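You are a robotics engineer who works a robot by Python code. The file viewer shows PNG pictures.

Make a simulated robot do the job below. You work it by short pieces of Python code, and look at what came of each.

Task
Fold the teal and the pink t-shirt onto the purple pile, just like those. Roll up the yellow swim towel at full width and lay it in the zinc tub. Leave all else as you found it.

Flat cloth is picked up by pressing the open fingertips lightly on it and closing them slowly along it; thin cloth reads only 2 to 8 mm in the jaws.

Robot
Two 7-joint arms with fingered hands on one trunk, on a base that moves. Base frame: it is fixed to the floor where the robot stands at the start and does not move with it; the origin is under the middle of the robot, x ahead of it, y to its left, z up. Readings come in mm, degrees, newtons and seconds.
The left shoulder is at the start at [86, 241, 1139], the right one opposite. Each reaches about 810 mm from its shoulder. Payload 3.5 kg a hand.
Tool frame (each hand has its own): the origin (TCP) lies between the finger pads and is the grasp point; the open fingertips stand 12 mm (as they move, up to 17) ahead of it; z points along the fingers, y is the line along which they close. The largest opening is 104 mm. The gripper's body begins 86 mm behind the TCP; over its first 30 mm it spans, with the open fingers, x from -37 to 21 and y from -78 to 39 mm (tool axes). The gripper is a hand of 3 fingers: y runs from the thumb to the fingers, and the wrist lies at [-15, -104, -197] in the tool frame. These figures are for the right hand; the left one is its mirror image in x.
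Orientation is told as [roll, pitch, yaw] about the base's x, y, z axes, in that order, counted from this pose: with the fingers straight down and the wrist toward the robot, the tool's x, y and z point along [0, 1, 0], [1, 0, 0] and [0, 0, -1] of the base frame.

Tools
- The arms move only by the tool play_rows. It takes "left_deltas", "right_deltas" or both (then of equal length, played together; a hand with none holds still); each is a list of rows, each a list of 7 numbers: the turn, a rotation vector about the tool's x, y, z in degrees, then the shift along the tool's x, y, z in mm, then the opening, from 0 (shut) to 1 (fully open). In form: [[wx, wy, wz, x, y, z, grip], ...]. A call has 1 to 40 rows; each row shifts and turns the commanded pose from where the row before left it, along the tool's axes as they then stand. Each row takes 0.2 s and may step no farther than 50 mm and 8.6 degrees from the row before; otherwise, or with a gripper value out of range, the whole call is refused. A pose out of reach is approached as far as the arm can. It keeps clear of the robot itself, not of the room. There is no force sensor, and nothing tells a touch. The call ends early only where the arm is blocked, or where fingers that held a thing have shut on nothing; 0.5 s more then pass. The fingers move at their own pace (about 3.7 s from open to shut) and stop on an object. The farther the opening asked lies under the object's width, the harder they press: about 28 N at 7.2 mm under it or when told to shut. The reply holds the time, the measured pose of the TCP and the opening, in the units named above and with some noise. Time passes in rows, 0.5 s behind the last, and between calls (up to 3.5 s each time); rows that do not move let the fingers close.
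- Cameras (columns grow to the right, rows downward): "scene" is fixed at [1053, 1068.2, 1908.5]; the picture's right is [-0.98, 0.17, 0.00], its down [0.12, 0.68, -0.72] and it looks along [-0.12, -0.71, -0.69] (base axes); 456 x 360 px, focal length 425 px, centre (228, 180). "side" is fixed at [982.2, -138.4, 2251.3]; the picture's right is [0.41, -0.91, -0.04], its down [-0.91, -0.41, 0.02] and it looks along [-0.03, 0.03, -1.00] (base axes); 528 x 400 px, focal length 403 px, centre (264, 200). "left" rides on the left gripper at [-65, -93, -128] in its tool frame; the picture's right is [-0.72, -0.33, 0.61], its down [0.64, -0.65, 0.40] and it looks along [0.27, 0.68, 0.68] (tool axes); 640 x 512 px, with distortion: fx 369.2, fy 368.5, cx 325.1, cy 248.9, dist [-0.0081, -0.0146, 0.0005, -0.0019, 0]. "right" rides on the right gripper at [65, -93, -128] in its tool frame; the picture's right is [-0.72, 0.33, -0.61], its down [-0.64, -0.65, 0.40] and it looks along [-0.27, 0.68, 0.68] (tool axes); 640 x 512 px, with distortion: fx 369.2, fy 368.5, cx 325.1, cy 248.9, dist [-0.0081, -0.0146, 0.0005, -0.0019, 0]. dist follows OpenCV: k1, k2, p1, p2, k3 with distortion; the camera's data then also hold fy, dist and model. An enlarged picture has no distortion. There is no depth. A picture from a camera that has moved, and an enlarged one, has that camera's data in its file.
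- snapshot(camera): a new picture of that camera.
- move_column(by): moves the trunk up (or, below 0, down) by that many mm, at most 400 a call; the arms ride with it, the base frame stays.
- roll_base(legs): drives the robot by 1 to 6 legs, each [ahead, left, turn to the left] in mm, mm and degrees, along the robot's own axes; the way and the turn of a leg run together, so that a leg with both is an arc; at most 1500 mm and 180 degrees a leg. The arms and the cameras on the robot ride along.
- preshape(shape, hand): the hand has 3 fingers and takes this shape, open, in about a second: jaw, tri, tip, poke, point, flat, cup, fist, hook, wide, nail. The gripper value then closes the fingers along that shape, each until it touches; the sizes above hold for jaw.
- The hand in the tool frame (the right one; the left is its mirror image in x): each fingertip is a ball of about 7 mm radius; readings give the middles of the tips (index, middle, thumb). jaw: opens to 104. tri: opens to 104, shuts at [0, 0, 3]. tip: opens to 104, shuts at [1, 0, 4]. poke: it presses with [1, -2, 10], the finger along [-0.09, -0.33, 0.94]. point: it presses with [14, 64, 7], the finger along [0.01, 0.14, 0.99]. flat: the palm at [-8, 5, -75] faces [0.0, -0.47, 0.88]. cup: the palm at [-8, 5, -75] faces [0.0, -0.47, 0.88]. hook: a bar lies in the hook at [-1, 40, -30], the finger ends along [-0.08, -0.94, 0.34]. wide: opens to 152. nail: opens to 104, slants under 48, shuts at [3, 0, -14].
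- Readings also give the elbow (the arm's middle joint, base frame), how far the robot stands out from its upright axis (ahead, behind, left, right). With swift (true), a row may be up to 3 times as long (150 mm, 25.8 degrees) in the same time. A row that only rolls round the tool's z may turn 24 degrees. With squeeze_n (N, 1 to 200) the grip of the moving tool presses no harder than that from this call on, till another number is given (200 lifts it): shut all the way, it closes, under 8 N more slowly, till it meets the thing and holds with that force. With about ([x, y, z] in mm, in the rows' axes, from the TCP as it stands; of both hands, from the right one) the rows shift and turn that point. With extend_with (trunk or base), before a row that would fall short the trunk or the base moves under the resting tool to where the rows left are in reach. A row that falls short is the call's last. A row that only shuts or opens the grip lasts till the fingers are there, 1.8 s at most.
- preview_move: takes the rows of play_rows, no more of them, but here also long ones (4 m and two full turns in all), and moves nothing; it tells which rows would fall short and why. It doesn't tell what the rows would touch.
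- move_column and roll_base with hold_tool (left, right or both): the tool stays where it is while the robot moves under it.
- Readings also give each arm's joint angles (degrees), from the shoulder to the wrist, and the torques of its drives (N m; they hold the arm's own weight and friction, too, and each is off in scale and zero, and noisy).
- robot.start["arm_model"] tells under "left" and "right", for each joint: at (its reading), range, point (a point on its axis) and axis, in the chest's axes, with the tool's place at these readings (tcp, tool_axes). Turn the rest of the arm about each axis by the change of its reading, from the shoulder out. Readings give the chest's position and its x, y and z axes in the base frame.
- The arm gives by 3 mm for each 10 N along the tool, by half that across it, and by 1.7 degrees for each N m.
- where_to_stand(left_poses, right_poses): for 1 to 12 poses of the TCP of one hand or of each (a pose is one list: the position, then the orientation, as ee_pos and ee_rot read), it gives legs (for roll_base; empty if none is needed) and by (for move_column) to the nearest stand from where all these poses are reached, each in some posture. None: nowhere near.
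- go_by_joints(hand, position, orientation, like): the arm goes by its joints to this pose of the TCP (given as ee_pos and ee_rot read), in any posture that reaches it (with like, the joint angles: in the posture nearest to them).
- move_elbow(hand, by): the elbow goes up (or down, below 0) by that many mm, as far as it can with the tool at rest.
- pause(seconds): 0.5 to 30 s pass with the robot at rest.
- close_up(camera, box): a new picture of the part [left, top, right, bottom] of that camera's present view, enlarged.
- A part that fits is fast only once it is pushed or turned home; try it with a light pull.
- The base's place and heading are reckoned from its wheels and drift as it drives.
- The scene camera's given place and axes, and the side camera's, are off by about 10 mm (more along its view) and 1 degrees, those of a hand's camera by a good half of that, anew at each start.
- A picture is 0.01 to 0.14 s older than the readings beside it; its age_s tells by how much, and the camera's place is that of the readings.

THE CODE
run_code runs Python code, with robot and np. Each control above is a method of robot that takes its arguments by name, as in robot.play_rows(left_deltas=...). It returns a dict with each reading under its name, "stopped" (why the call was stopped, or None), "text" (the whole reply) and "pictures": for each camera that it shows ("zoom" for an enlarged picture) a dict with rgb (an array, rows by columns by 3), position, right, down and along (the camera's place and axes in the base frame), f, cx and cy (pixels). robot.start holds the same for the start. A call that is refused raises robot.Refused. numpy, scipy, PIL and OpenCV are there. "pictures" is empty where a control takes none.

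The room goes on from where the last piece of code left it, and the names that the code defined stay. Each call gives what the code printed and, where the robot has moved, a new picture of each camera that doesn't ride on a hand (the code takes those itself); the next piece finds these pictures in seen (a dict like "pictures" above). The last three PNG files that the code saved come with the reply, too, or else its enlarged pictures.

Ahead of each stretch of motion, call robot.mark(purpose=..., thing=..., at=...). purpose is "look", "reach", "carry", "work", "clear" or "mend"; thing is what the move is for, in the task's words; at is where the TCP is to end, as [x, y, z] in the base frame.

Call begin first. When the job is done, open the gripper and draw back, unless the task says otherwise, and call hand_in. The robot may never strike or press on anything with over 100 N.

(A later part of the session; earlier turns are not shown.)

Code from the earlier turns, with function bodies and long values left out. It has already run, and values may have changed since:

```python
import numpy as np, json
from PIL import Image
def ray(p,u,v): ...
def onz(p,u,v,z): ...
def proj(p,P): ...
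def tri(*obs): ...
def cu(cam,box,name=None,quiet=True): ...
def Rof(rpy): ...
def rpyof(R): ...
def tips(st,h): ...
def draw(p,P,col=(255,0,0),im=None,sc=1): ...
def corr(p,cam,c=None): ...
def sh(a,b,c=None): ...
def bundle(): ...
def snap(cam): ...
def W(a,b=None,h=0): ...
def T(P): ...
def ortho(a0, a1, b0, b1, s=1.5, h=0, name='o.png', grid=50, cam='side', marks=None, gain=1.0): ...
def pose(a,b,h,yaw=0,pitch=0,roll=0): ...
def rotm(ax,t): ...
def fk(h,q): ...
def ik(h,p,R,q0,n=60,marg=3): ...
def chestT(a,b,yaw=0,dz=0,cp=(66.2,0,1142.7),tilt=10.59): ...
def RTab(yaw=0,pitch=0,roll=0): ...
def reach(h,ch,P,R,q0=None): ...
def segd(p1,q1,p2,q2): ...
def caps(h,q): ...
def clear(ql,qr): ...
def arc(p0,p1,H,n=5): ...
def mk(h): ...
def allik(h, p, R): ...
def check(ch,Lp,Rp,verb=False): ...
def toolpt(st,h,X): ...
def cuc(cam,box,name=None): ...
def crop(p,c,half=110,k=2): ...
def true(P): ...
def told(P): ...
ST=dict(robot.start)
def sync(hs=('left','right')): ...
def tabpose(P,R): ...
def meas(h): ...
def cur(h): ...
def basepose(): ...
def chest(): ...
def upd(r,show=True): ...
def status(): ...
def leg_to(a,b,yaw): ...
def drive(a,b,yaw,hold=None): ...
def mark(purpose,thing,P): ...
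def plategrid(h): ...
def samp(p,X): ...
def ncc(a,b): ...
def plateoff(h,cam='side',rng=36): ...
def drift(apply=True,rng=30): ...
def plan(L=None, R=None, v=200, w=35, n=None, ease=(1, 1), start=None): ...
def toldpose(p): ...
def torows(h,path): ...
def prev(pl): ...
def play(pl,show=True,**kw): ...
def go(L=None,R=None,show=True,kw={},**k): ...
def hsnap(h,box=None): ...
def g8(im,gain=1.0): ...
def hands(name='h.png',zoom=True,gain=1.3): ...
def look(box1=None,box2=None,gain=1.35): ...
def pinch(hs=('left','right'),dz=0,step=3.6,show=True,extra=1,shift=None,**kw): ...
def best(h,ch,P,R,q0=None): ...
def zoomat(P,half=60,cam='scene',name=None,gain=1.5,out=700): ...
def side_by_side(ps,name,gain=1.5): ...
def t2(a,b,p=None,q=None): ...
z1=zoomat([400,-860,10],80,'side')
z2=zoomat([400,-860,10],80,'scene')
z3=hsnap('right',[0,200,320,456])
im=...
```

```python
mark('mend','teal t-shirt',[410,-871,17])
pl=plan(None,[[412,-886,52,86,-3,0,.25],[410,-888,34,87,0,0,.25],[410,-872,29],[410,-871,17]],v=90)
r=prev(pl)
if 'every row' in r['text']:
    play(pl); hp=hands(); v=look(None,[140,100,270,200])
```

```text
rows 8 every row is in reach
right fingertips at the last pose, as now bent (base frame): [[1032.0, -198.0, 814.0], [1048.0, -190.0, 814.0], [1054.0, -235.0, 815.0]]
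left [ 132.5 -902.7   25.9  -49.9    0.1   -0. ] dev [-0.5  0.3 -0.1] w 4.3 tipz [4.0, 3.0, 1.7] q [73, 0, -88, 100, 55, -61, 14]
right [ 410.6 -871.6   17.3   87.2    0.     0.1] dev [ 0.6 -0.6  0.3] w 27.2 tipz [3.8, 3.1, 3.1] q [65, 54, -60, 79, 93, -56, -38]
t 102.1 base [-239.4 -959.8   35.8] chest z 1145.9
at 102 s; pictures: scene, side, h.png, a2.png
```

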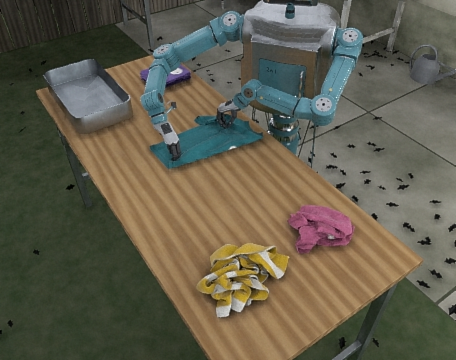

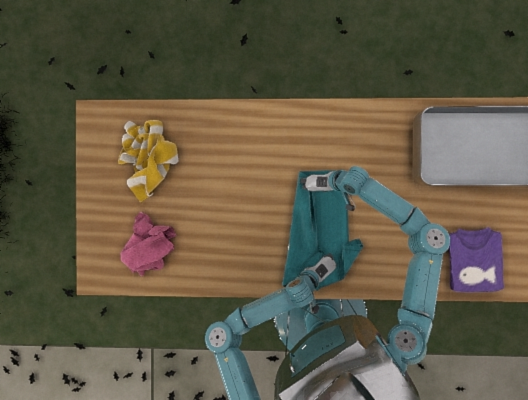

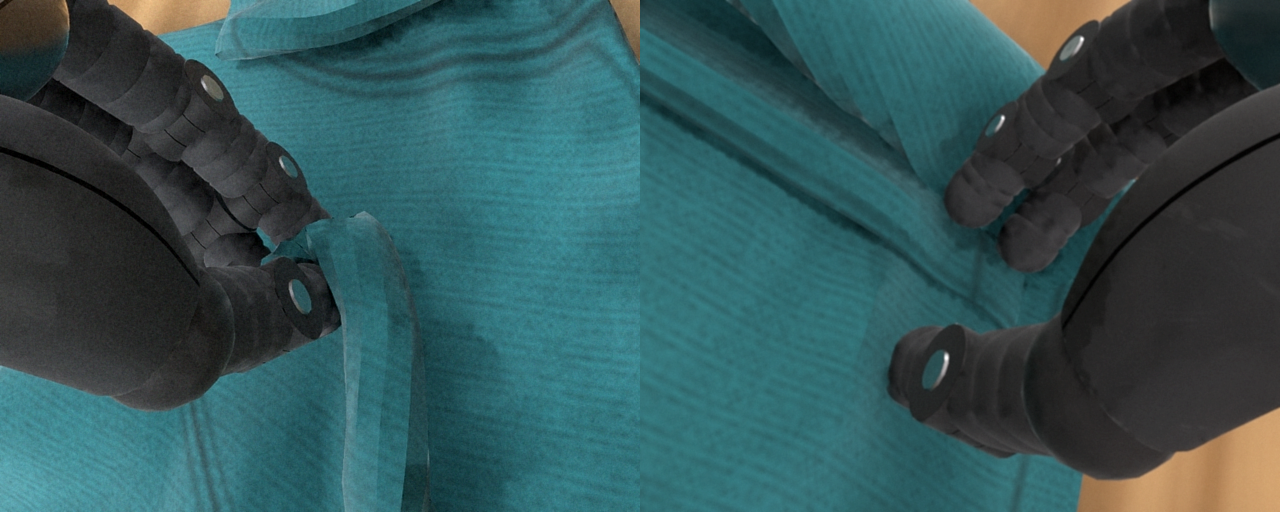

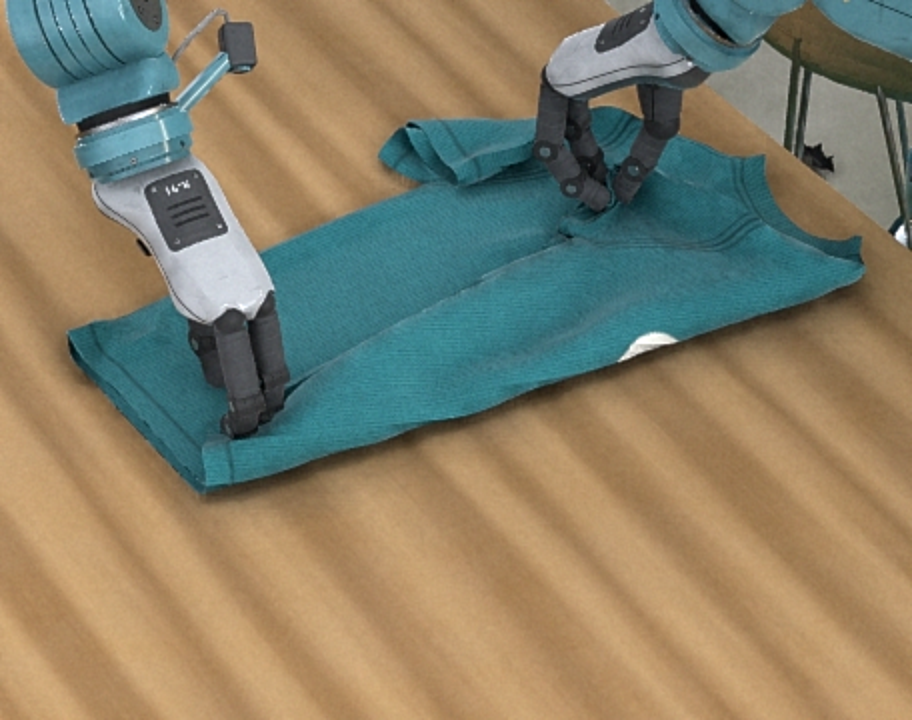

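```python
r=pinch(('right',),dz=-1.5,extra=0,squeeze_n=9,shift={'right':[0,7,0]}); print(ST['right_fingertips']); hp=hands()
```

```text
left [ 132.6 -902.6   25.9  -49.9    0.1   -0. ] dev [-0.4  0.4 -0.1] w 4.3 tipz [4.0, 3.0, 1.7] q [73, 0, -88, 100, 55, -61, 14]
right [ 409.6 -864.3   15.9   87.2    0.     0.1] dev [-0.4 -0.3  0.4] w 0.0 tipz [4.2, 4.1, 2.7] q [66, 53, -60, 79, 92, -56, -38]
t 104.4 base [-239.4 -959.8   35.8] chest z 1145.9
[[4.8, 5.2, 4.2], [-11.6, 4.4, 4.1], [-0.2, -7.3, 2.7]]
at 105 s; pictures: scene, side, h.png
```

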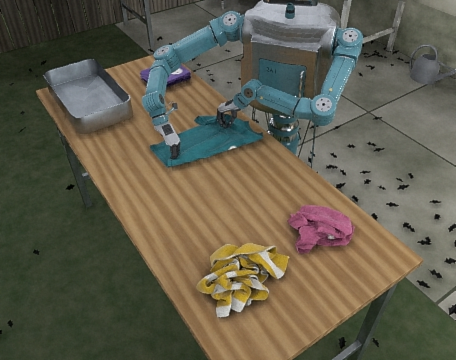

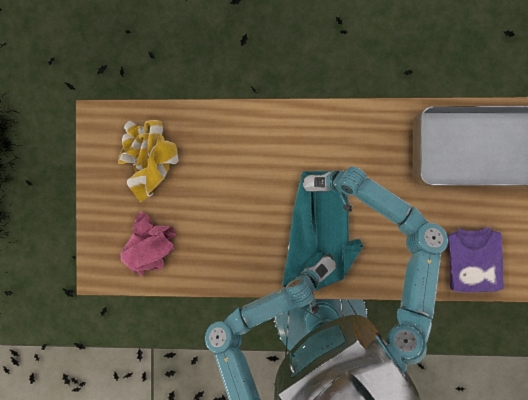

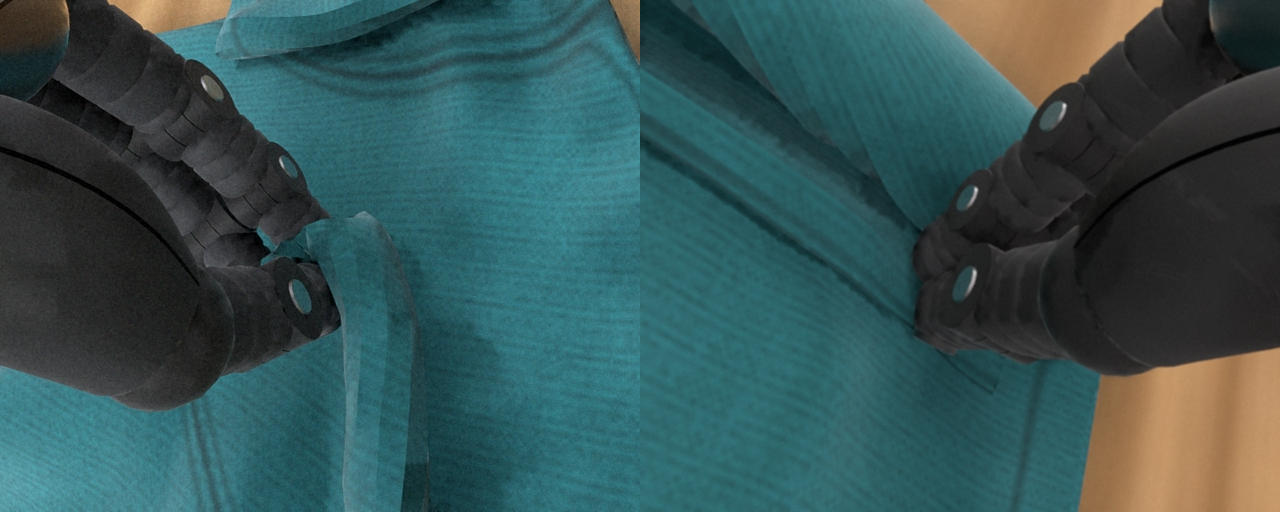

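```python
mark('mend','teal t-shirt',[420,-852,24])
pl=plan(None,[[412,-868,48,87,0,0,.15],[420,-853,50,87,0,0,.28],[420,-852,24]],v=90)
r=prev(pl)
if 'every row' in r['text']:
    play(pl); hp=hands(); v=look(None,[140,100,270,200])
```

```text
rows 9 every row is in reach
right fingertips at the last pose, as now bent (base frame): [[1039.0, -194.0, 821.0], [1057.0, -189.0, 820.0], [1049.0, -200.0, 821.0]]
left [ 132.6 -902.6   25.7  -49.9    0.1   -0. ] dev [-0.4  0.4 -0.3] w 4.3 tipz [4.0, 3.0, 1.7] q [73, 0, -88, 100, 55, -61, 14]
right [ 420.2 -852.4   24.3   87.2   -0.1    0.1] dev [ 0.2 -0.4  0.3] w 28.6 tipz [4.3, 3.9, 3.0] q [69, 51, -62, 75, 93, -57, -39]
t 107.0 base [-239.4 -959.8   35.8] chest z 1145.3
at 107 s; pictures: scene, side, h.png, a2.png
```

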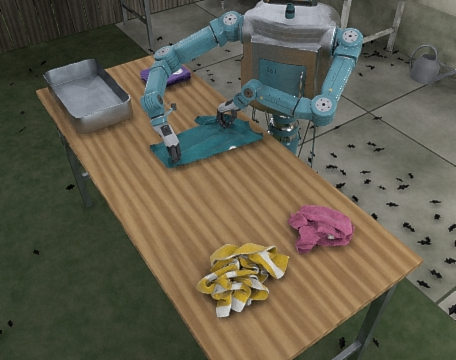

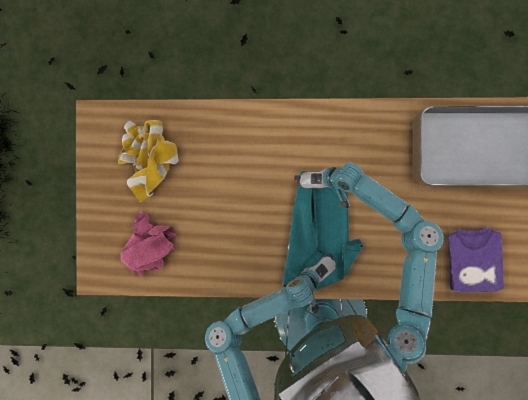

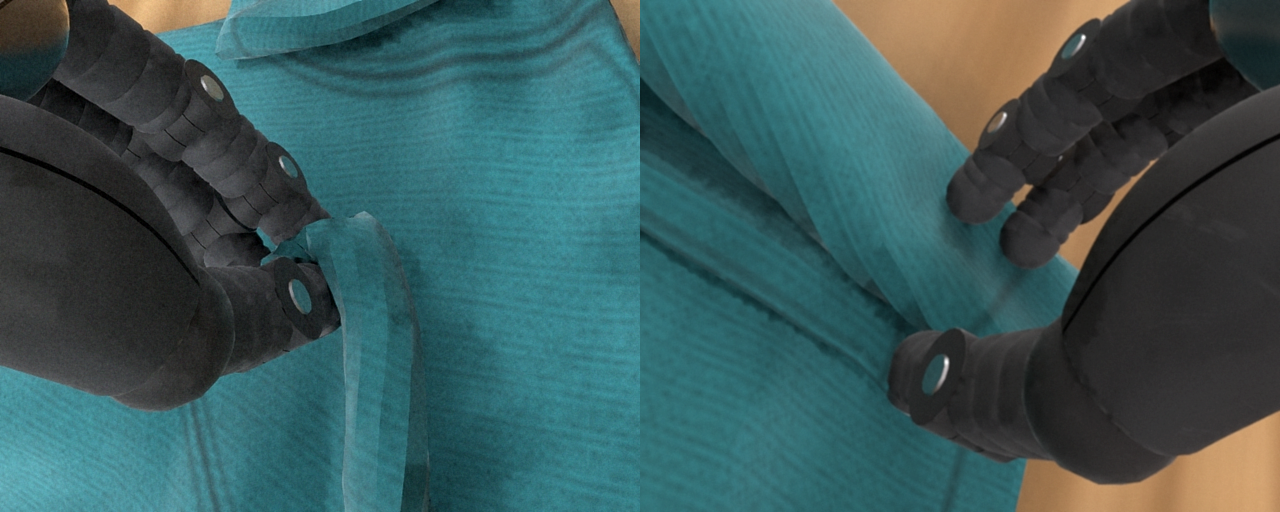

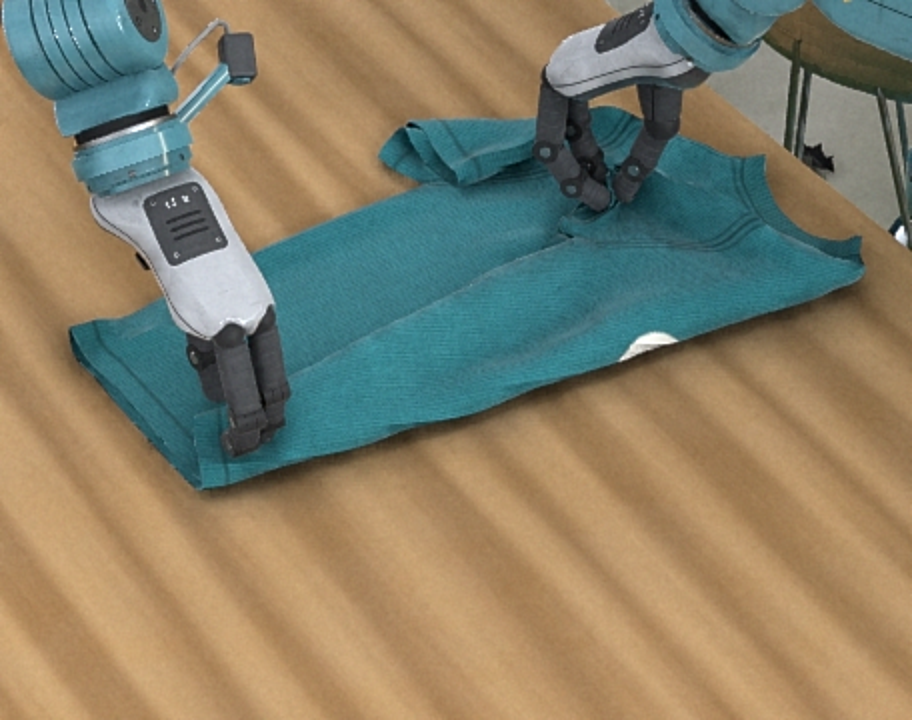

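```python
r=pinch(('right',),dz=-4,extra=0,squeeze_n=9,shift={'right':[0,0,0]}); print(ST['right_fingertips']); hp=hands()
```

```text
left [ 132.6 -902.6   25.8  -49.9    0.1   -0. ] dev [-0.4  0.4 -0.2] w 4.3 tipz [4.0, 3.0, 1.7] q [73, 0, -88, 100, 55, -61, 14]
right [ 420.1 -852.5   20.3   87.2    0.     0.1] dev [ 0.1 -0.5  0.3] w 13.3 tipz [1.7, 2.9, 0.1] q [68, 50, -62, 74, 93, -57, -39]
t 110.0 base [-239.4 -959.8   35.8] chest z 1145.3
[[5.0, 9.4, 1.7], [-11.3, 11.9, 2.9], [0.8, -6.0, 0.1]]
at 110 s; pictures: scene, side, h.png
```

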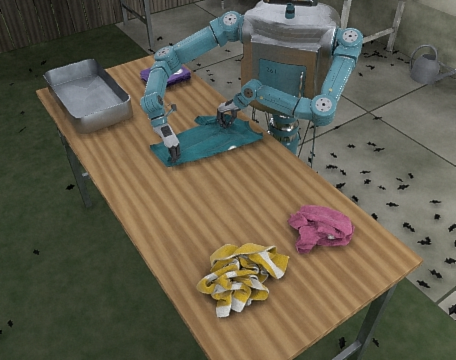

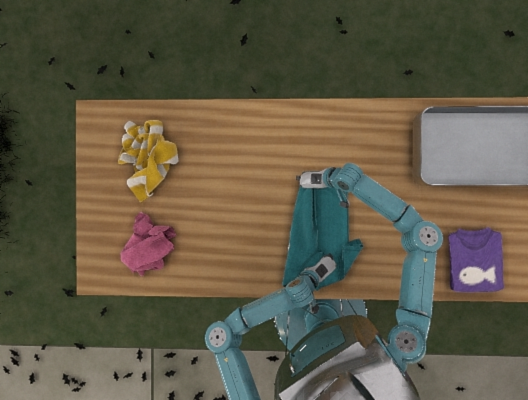

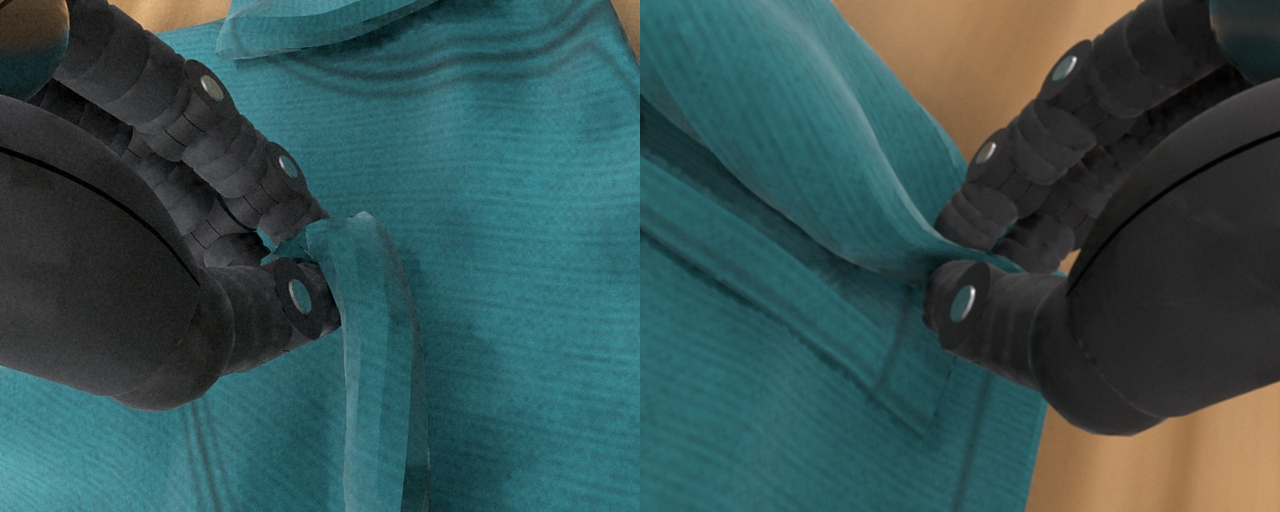

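```python
mark('mend','teal t-shirt',[437,-764,22])
pl=plan([[170,-860,72,-48],[205,-800,108,-42],[220,-735,102,-38]],[[424,-840,42,87,0],[432,-803,52,87,6],[437,-764,23,87,12]],v=110)
r=prev(pl)
if 'every row' in r['text']:
    play(pl); hp=hands(zoom=False); v=look(None,[140,100,280,210]); _=ortho(0,490,-1060,-650,s=2,h=10,name='a1.png',grid=20,gain=1.4)
```

```text
rows 12 every row is in reach
left fingertips at the last pose, as now bent (base frame): [[822.0, -183.0, 899.0], [824.0, -166.0, 900.0], [809.0, -174.0, 901.0]]
right fingertips at the last pose, as now bent (base frame): [[1015.0, -100.0, 820.0], [1029.0, -92.0, 818.0], [1025.0, -113.0, 825.0]]
left [ 219.  -734.5  102.1  -38.    -0.1    0. ] dev [-1.   0.5  0.1] w 4.3 tipz [4.0, 3.0, 1.7] q [83, 11, -74, 87, 73, -64, -2]
right [ 436.8 -764.9   22.8   87.1   11.8   -0.2] dev [-0.2 -0.9 -0.2] w 8.3 tipz [2.8, 2.1, 0.5] q [82, 25, -68, 44, 84, -67, -39]
t 112.9 base [-239.4 -959.8   35.8] chest z 1145.0
at 113 s; pictures: scene, side, h.png, a2.png, a1.png
```

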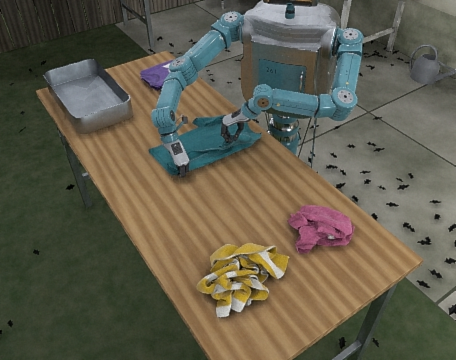

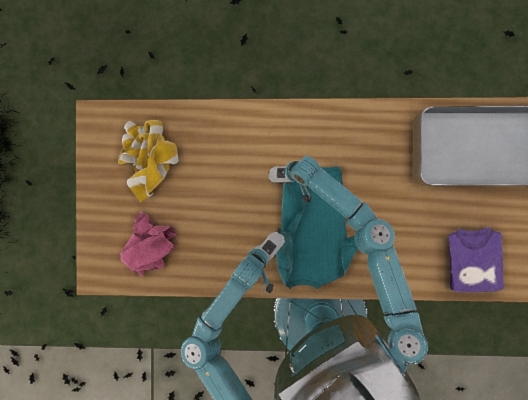

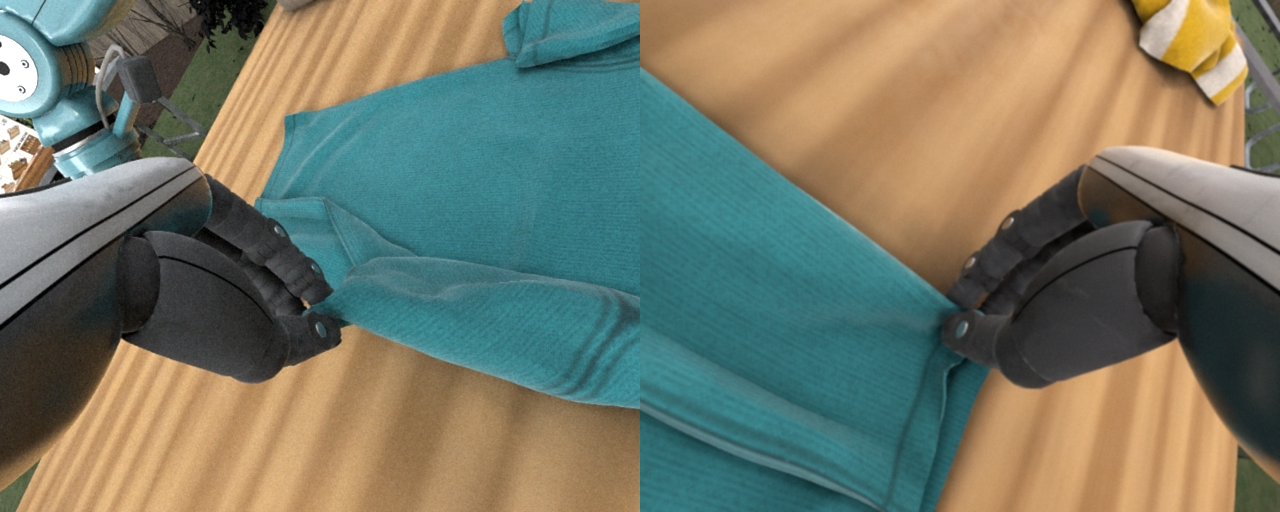

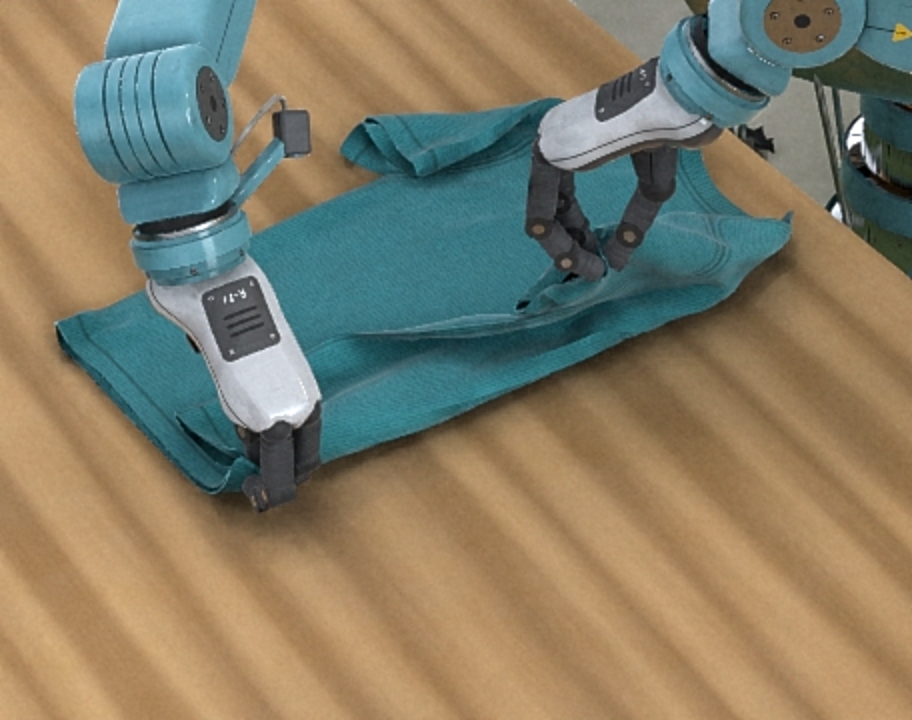

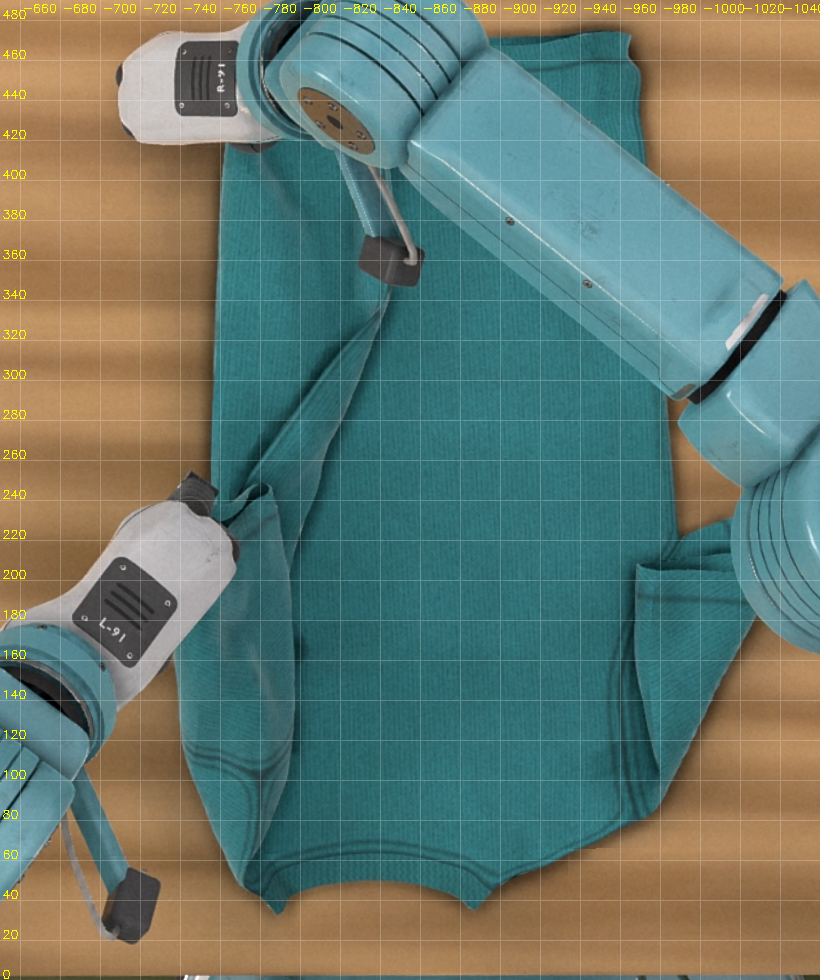

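```python
mark('mend','teal t-shirt',[425,-893,13])
pl=plan(None,[[437,-764,24,87,10,0,.2],[433,-800,62,86,0,0,.26],[425,-885,45,85,0,0,.26],[425,-893,12.5]],v=130)
r=prev(pl)
if 'every row' in r['text']:
    play(pl)
    mark('mend','teal t-shirt',[225,-622,24])
    pl=plan([[222,-675,78,-32],[226,-624,26,-28]],None,v=120); r=prev(pl); play(pl)
    hp=hands(zoom=False); v=look(None,[140,100,290,220]); _=ortho(0,490,-1060,-550,s=2,h=10,name='a1.png',grid=20,gain=1.4)
```

```text
rows 13 every row is in reach
right fingertips at the last pose, as now bent (base frame): [[1060.0, -221.0, 810.0], [1076.0, -215.0, 811.0], [1070.0, -234.0, 812.0]]
left [ 219.1 -734.4  101.9  -38.    -0.1    0. ] dev [-0.9  0.6 -0.1] w 4.3 tipz [4.0, 3.0, 1.7] q [83, 11, -74, 87, 73, -63, -2]
right [ 425.2 -893.3   12.9   84.9    0.    -0.3] dev [ 0.2 -0.3  0.4] w 27.2 tipz [3.7, 2.8, 3.1] q [64, 56, -59, 77, 94, -55, -41]
t 116.2 base [-239.4 -959.8   35.8] chest z 1146.8
rows 8 every row is in reach
left fingertips at the last pose, as now bent (base frame): [[780.0, -79.0, 823.0], [779.0, -62.0, 824.0], [766.0, -72.0, 825.0]]
left [ 225.1 -623.8   26.1  -28.2   -0.2    0.2] dev [-0.9  0.2  0.1] w 4.3 tipz [4.0, 3.0, 1.7] q [75, 19, -73, 77, 72, -56, -12]
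right [ 425.  -893.2   13.2   85.     0.1   -0.3] dev [ 0.  -0.2  0.7] w 25.1 tipz [3.7, 3.8, 4.0] q [64, 56, -59, 78, 94, -55, -40]
t 118.1 base [-239.4 -959.8   35.8] chest z 1146.8
at 118 s; pictures: scene, side, h.png, a2.png, a1.png
```

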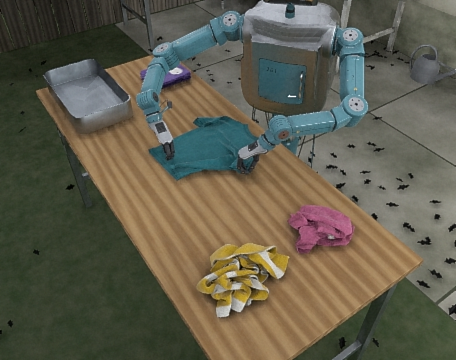

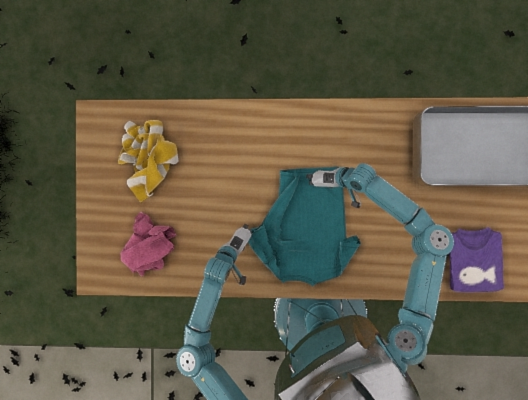

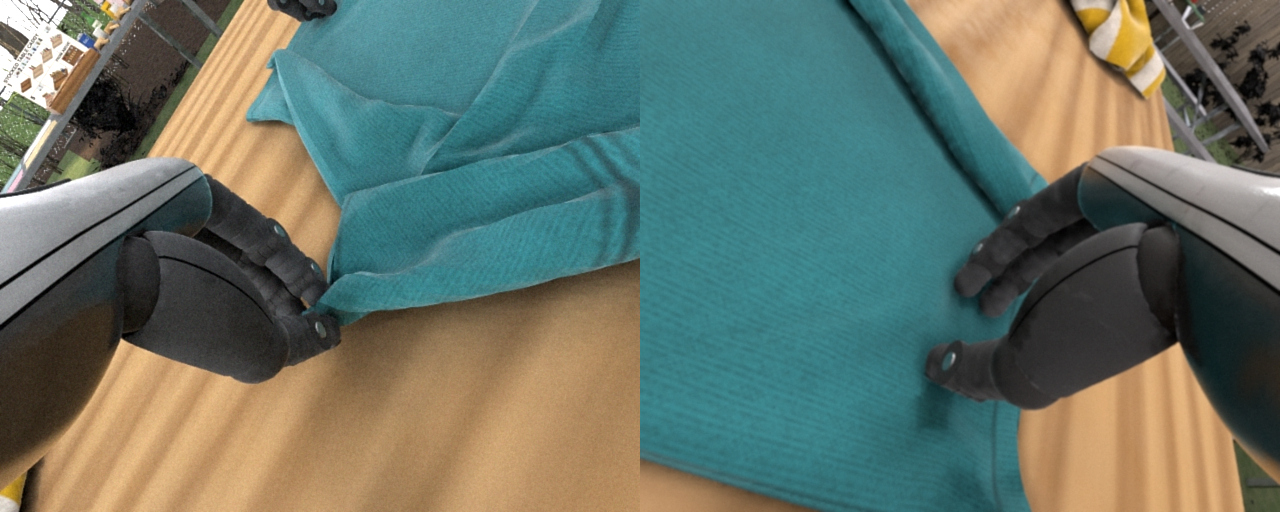

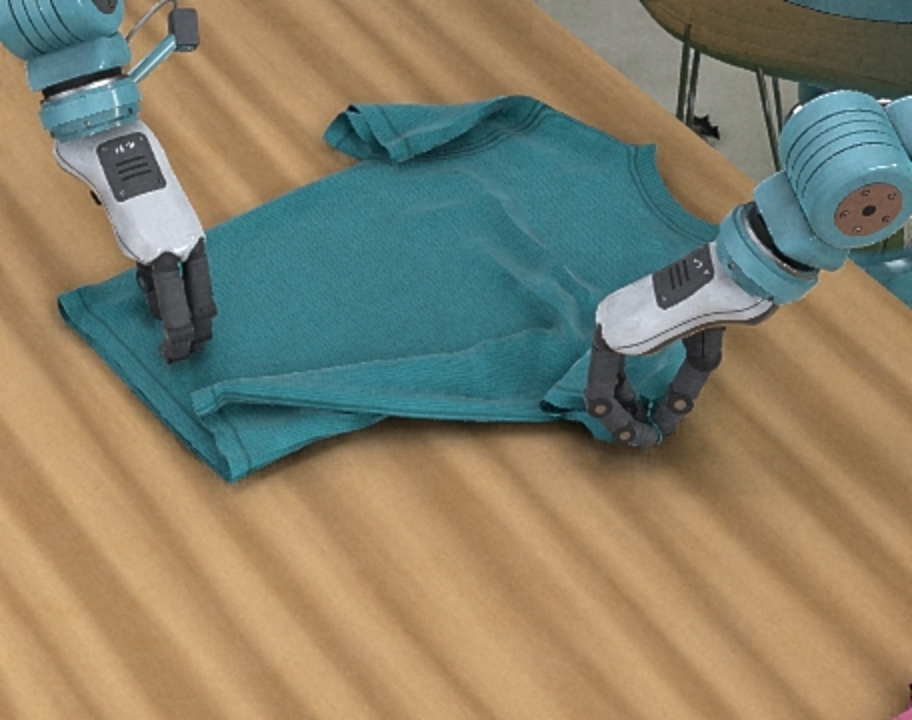

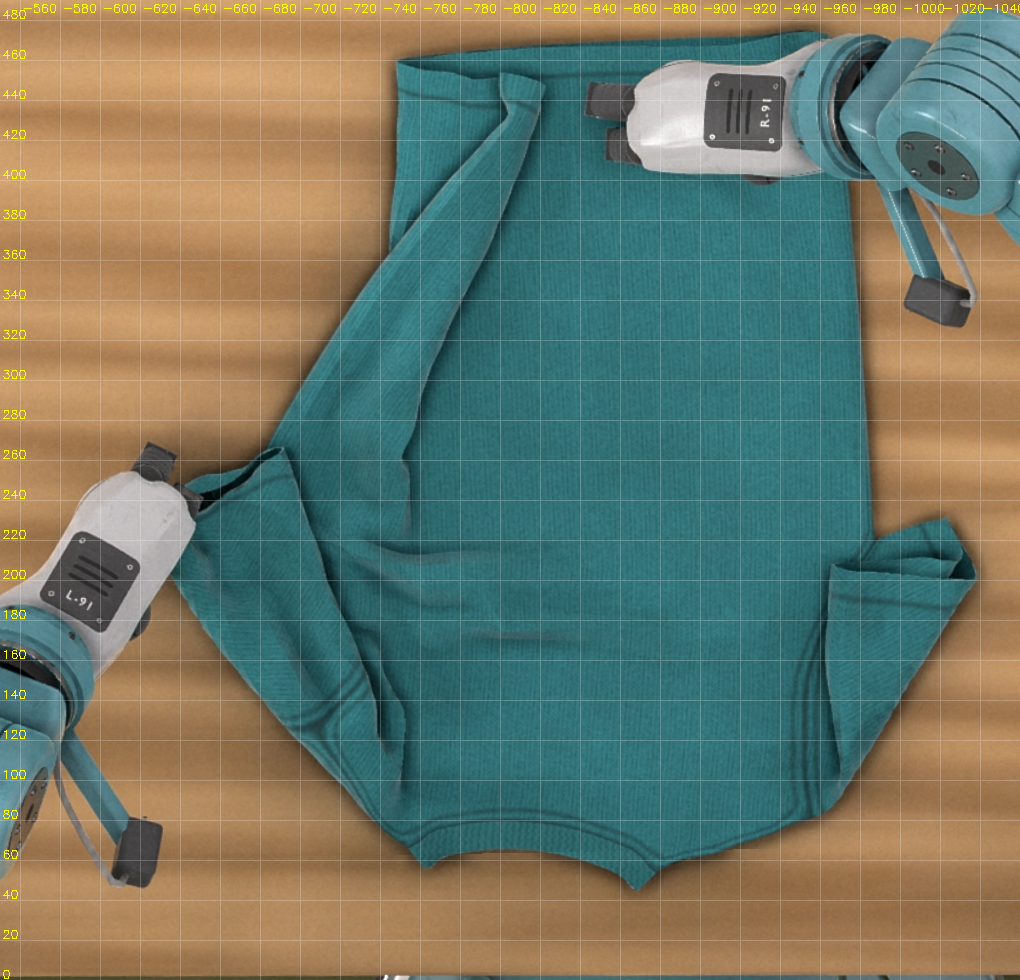

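```python
z1=zoomat([240,-680,20],70,'side'); z2=zoomat([240,-680,20],70,'scene'); side_by_side([z1,z2],'a1.png')
z3=zoomat([425,-795,20],70,'side'); z4=zoomat([425,-795,20],70,'scene'); side_by_side([z3,z4],'a2.png')
z5=hsnap('left',[230,20,480,340]); Image.fromarray(g8(z5['rgb'],1.2)).resize((960,768)).save('a3.png')
```

```text
at 118 s; pictures: a1.png, a2.png, a3.png
```

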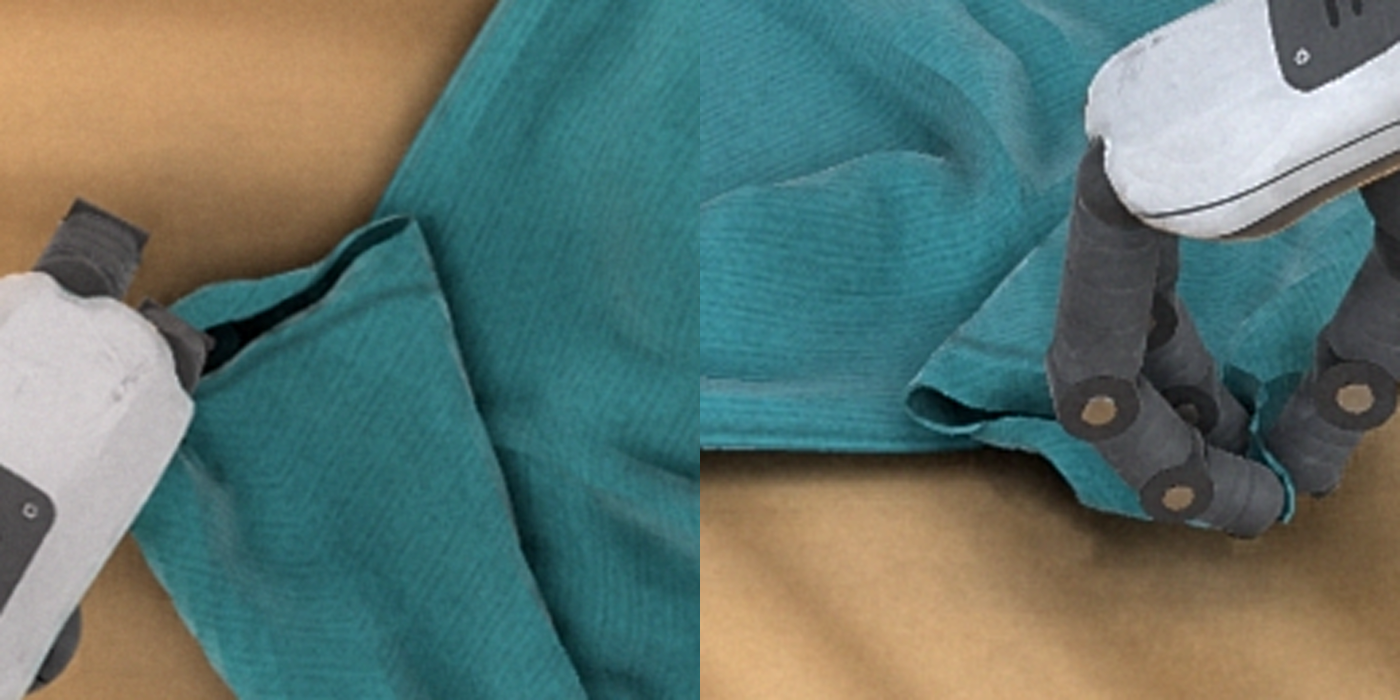

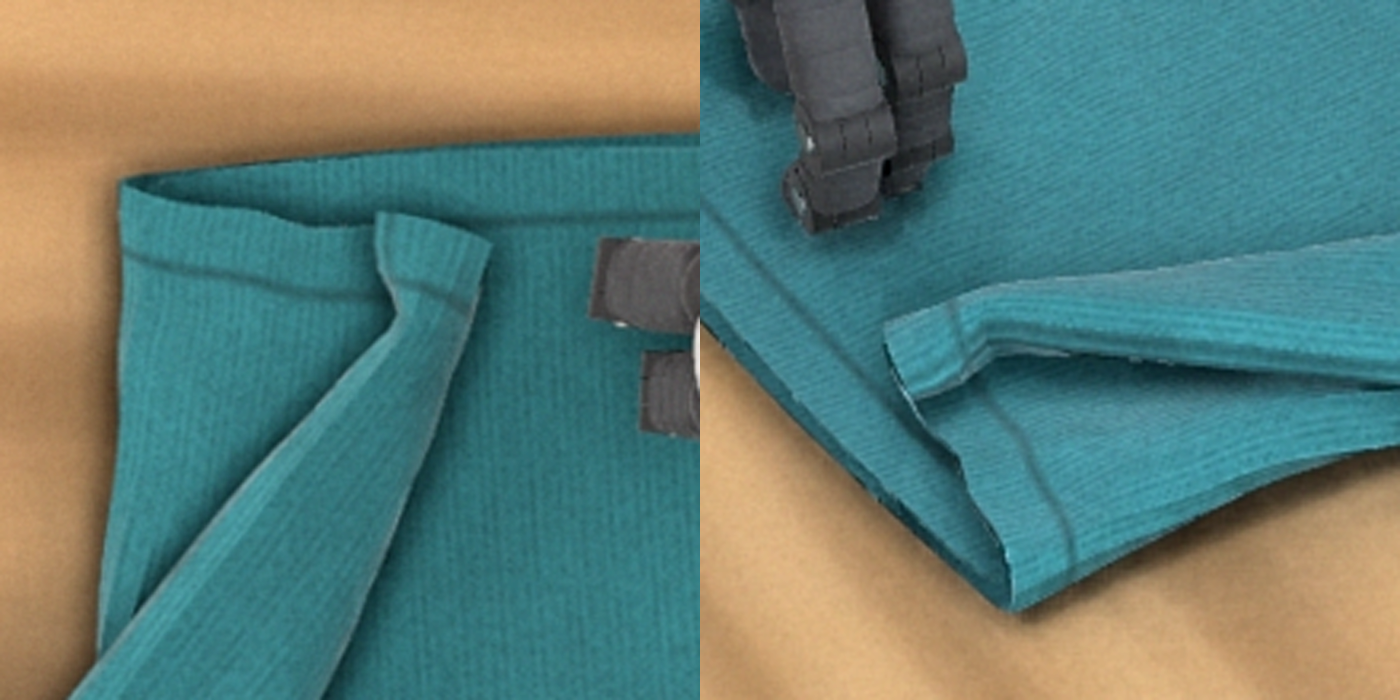

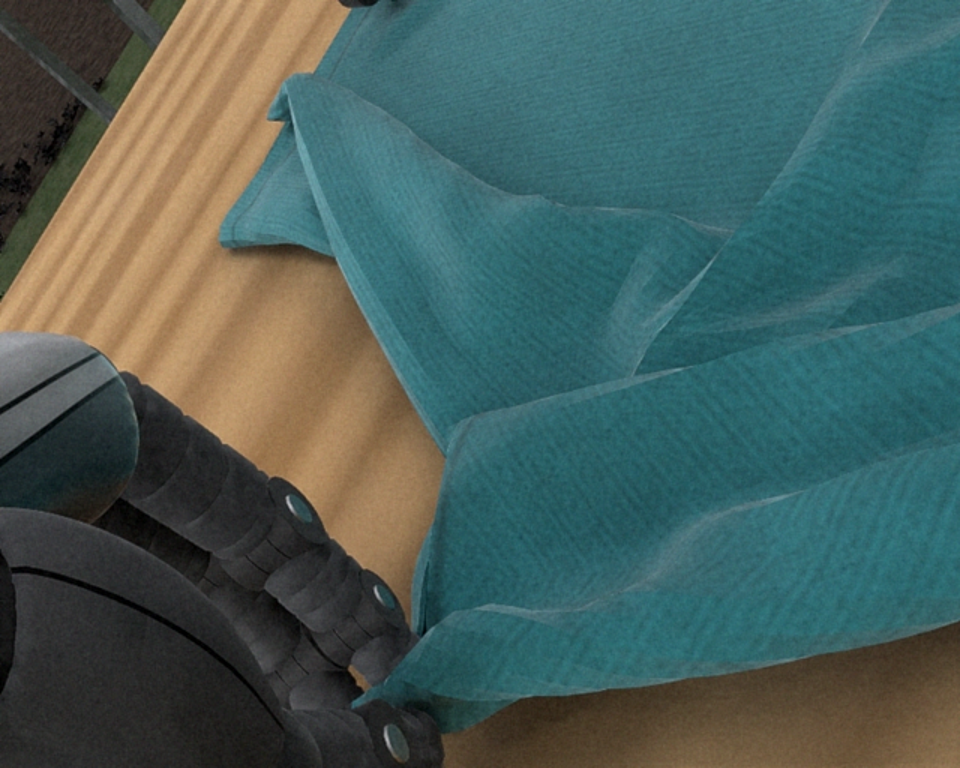

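```python
print('sleeve corner',t2((410,216),(908,402)), T(tri((z1,410,216),(z5,458/1.5,422/1.5))[0]))
print('hem corner',t2((377,213),(920,398),z3,z4),t2((490,243),(885,325),z3,z4),t2((395,325),(990,345),z3,z4))
```

```text
sleeve corner (array([ 266.9, -691.2,   11.8]), [0.4, 0.4]) [ 266.4 -691.6   12.7]
hem corner (array([ 452.8, -799.8,   18.5]), [0.1, 0.1]) (array([ 447.6, -822.6,   18.6]), [0.6, 0.6]) (array([ 432.3, -804.4,   18.9]), [1.8, 1.8])
at 118 s; pictures: none, as the robot has not moved
```

```python
mark('mend','teal t-shirt',[260,-683,17])
pl=plan([[226,-624,20,-28,0,0,.18],[236,-640,52,-10,0,0,.27],[260,-683,42,27,0,0,.27],[260,-683,17]],[[425,-892,22,85,0,0,.28],[430,-860,50,83,0,0,.32],[434,-811,42,80,0,0,.32],[434,-811,19]],v=120,w=45)
r=prev(pl)
if 'every row' in r['text']:
    play(pl); hp=hands()
```

```text
rows 17 every row is in reach
left fingertips at the last pose, as now bent (base frame): [[838.0, -107.0, 814.0], [823.0, -99.0, 815.0], [824.0, -116.0, 816.0]]
right fingertips at the last pose, as now bent (base frame): [[1030.0, -132.0, 816.0], [1046.0, -127.0, 816.0], [1047.0, -171.0, 816.0]]
left [ 259.  -682.9   16.5   27.    -0.2   -0.1] dev [-1.   0.1 -0.5] w 28.6 tipz [3.5, 4.9, 3.4] q [73, 2, -79, 79, 28, -78, 67]
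right [ 433.9 -811.7   19.    80.4    0.2    0. ] dev [-0.1 -0.7  0. ] w 32.6 tipz [4.4, 3.5, 3.2] q [71, 43, -62, 68, 86, -55, -30]
t 122.1 base [-239.4 -959.8   35.8] chest z 1146.2
at 122 s; pictures: scene, side, h.png
```

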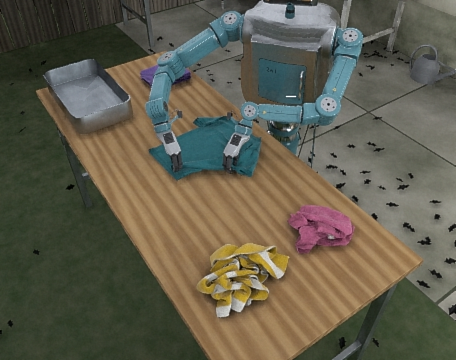

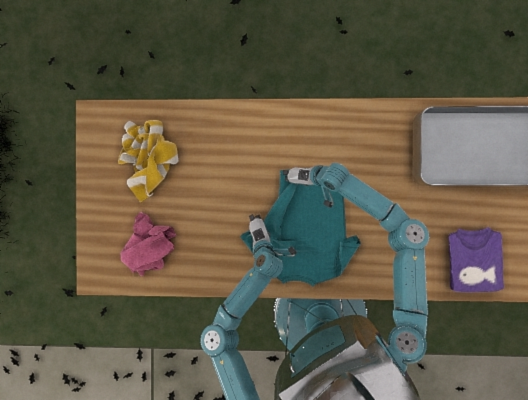

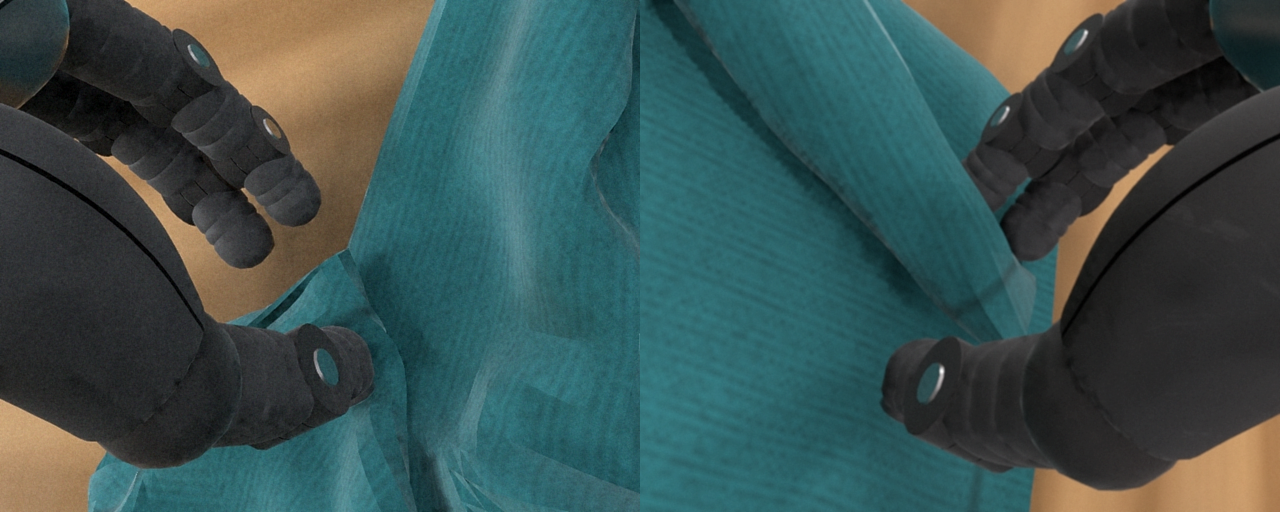

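```python
r=pinch(dz=-1.5,extra=0,squeeze_n=9,shift={'left':[-11,-4,0],'right':[0,0,0]}); print(ST['left_fingertips'],ST['right_fingertips']); hp=hands()
```

```text
left [ 247.8 -686.5   15.2   26.9   -0.3   -0.1] dev [-1.2  0.5 -0.3] w 10.2 tipz [2.1, 3.4, 0.8] q [72, 4, -79, 82, 27, -79, 68]
right [ 433.8 -811.6   17.6   80.4    0.2    0. ] dev [-0.2 -0.6  0.1] w 9.1 tipz [3.1, 3.1, 0.4] q [71, 43, -62, 68, 86, -55, -30]
t 124.7 base [-239.4 -959.8   35.8] chest z 1146.2
[[-5.5, 10.0, 2.1], [11.3, 8.0, 3.4], [-1.3, -5.5, 0.8]] [[5.1, 10.0, 3.1], [-11.6, 10.7, 3.1], [0.2, -5.5, 0.4]]
at 125 s; pictures: scene, side, h.png
```

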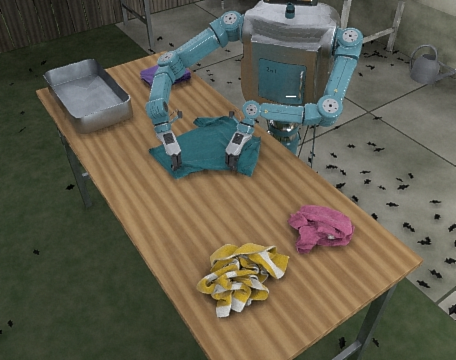

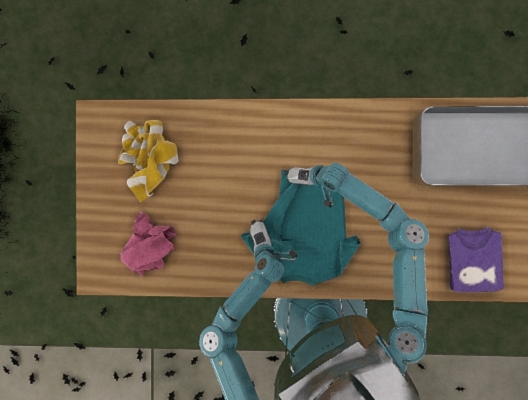

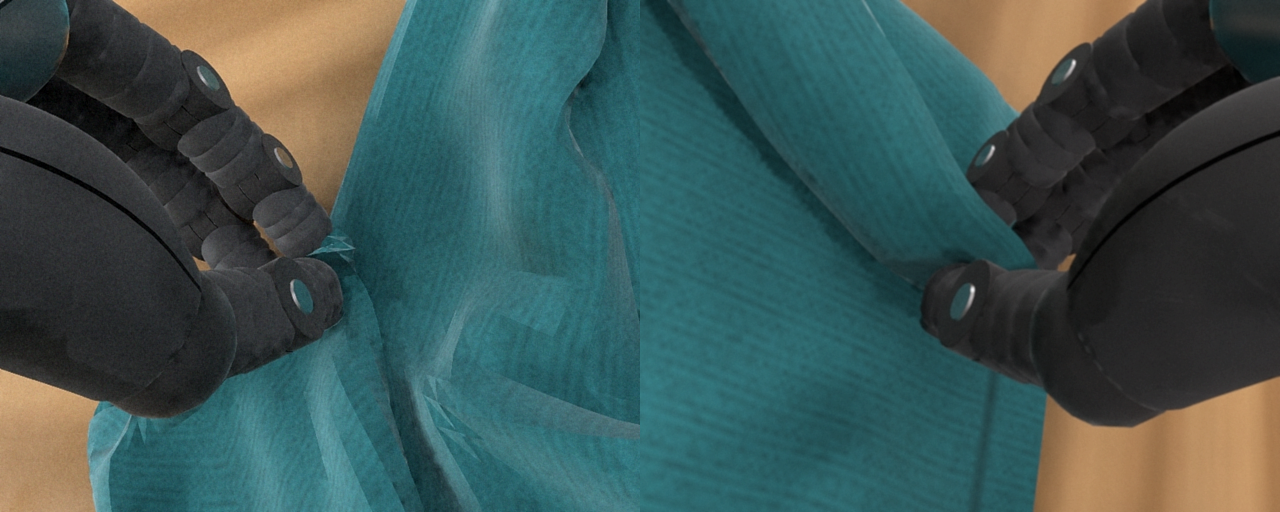

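```python
mark('mend','teal t-shirt',[126,-582,22])
pl=plan([[228,-668,60,30],[176,-622,68,33],[126,-584,22,35]],[[435,-785,52,78],[436,-730,58,73],[436,-678,22,68]],v=120)
r=prev(pl)
if 'every row' in r['text']:
    play(pl); hp=hands(zoom=False); v=look(None,[140,100,290,220]); _=ortho(0,490,-1060,-550,s=2,h=8,name='a1.png',grid=20,gain=1.4)
```

```text
rows 11 every row is in reach
left fingertips at the last pose, as now bent (base frame): [[673.0, -74.0, 821.0], [658.0, -67.0, 820.0], [662.0, -85.0, 822.0]]
right fingertips at the last pose, as now bent (base frame): [[979.0, -20.0, 820.0], [995.0, -18.0, 820.0], [985.0, -36.0, 822.0]]
left [ 124.6 -583.5   21.8   34.8    0.2   -0.2] dev [-1.4  0.5 -0.2] w 8.8 tipz [2.9, 2.5, 0.8] q [67, 31, -75, 112, 27, -86, 74]
right [ 435.6 -678.2   21.4   68.1    0.1    0. ] dev [-0.4 -0.2 -0.6] w 7.0 tipz [3.3, 3.0, 1.6] q [79, 19, -66, 44, 72, -51, -14]
t 127.5 base [-239.4 -959.8   35.8] chest z 1146.3
at 127 s; pictures: scene, side, h.png, a2.png, a1.png
```

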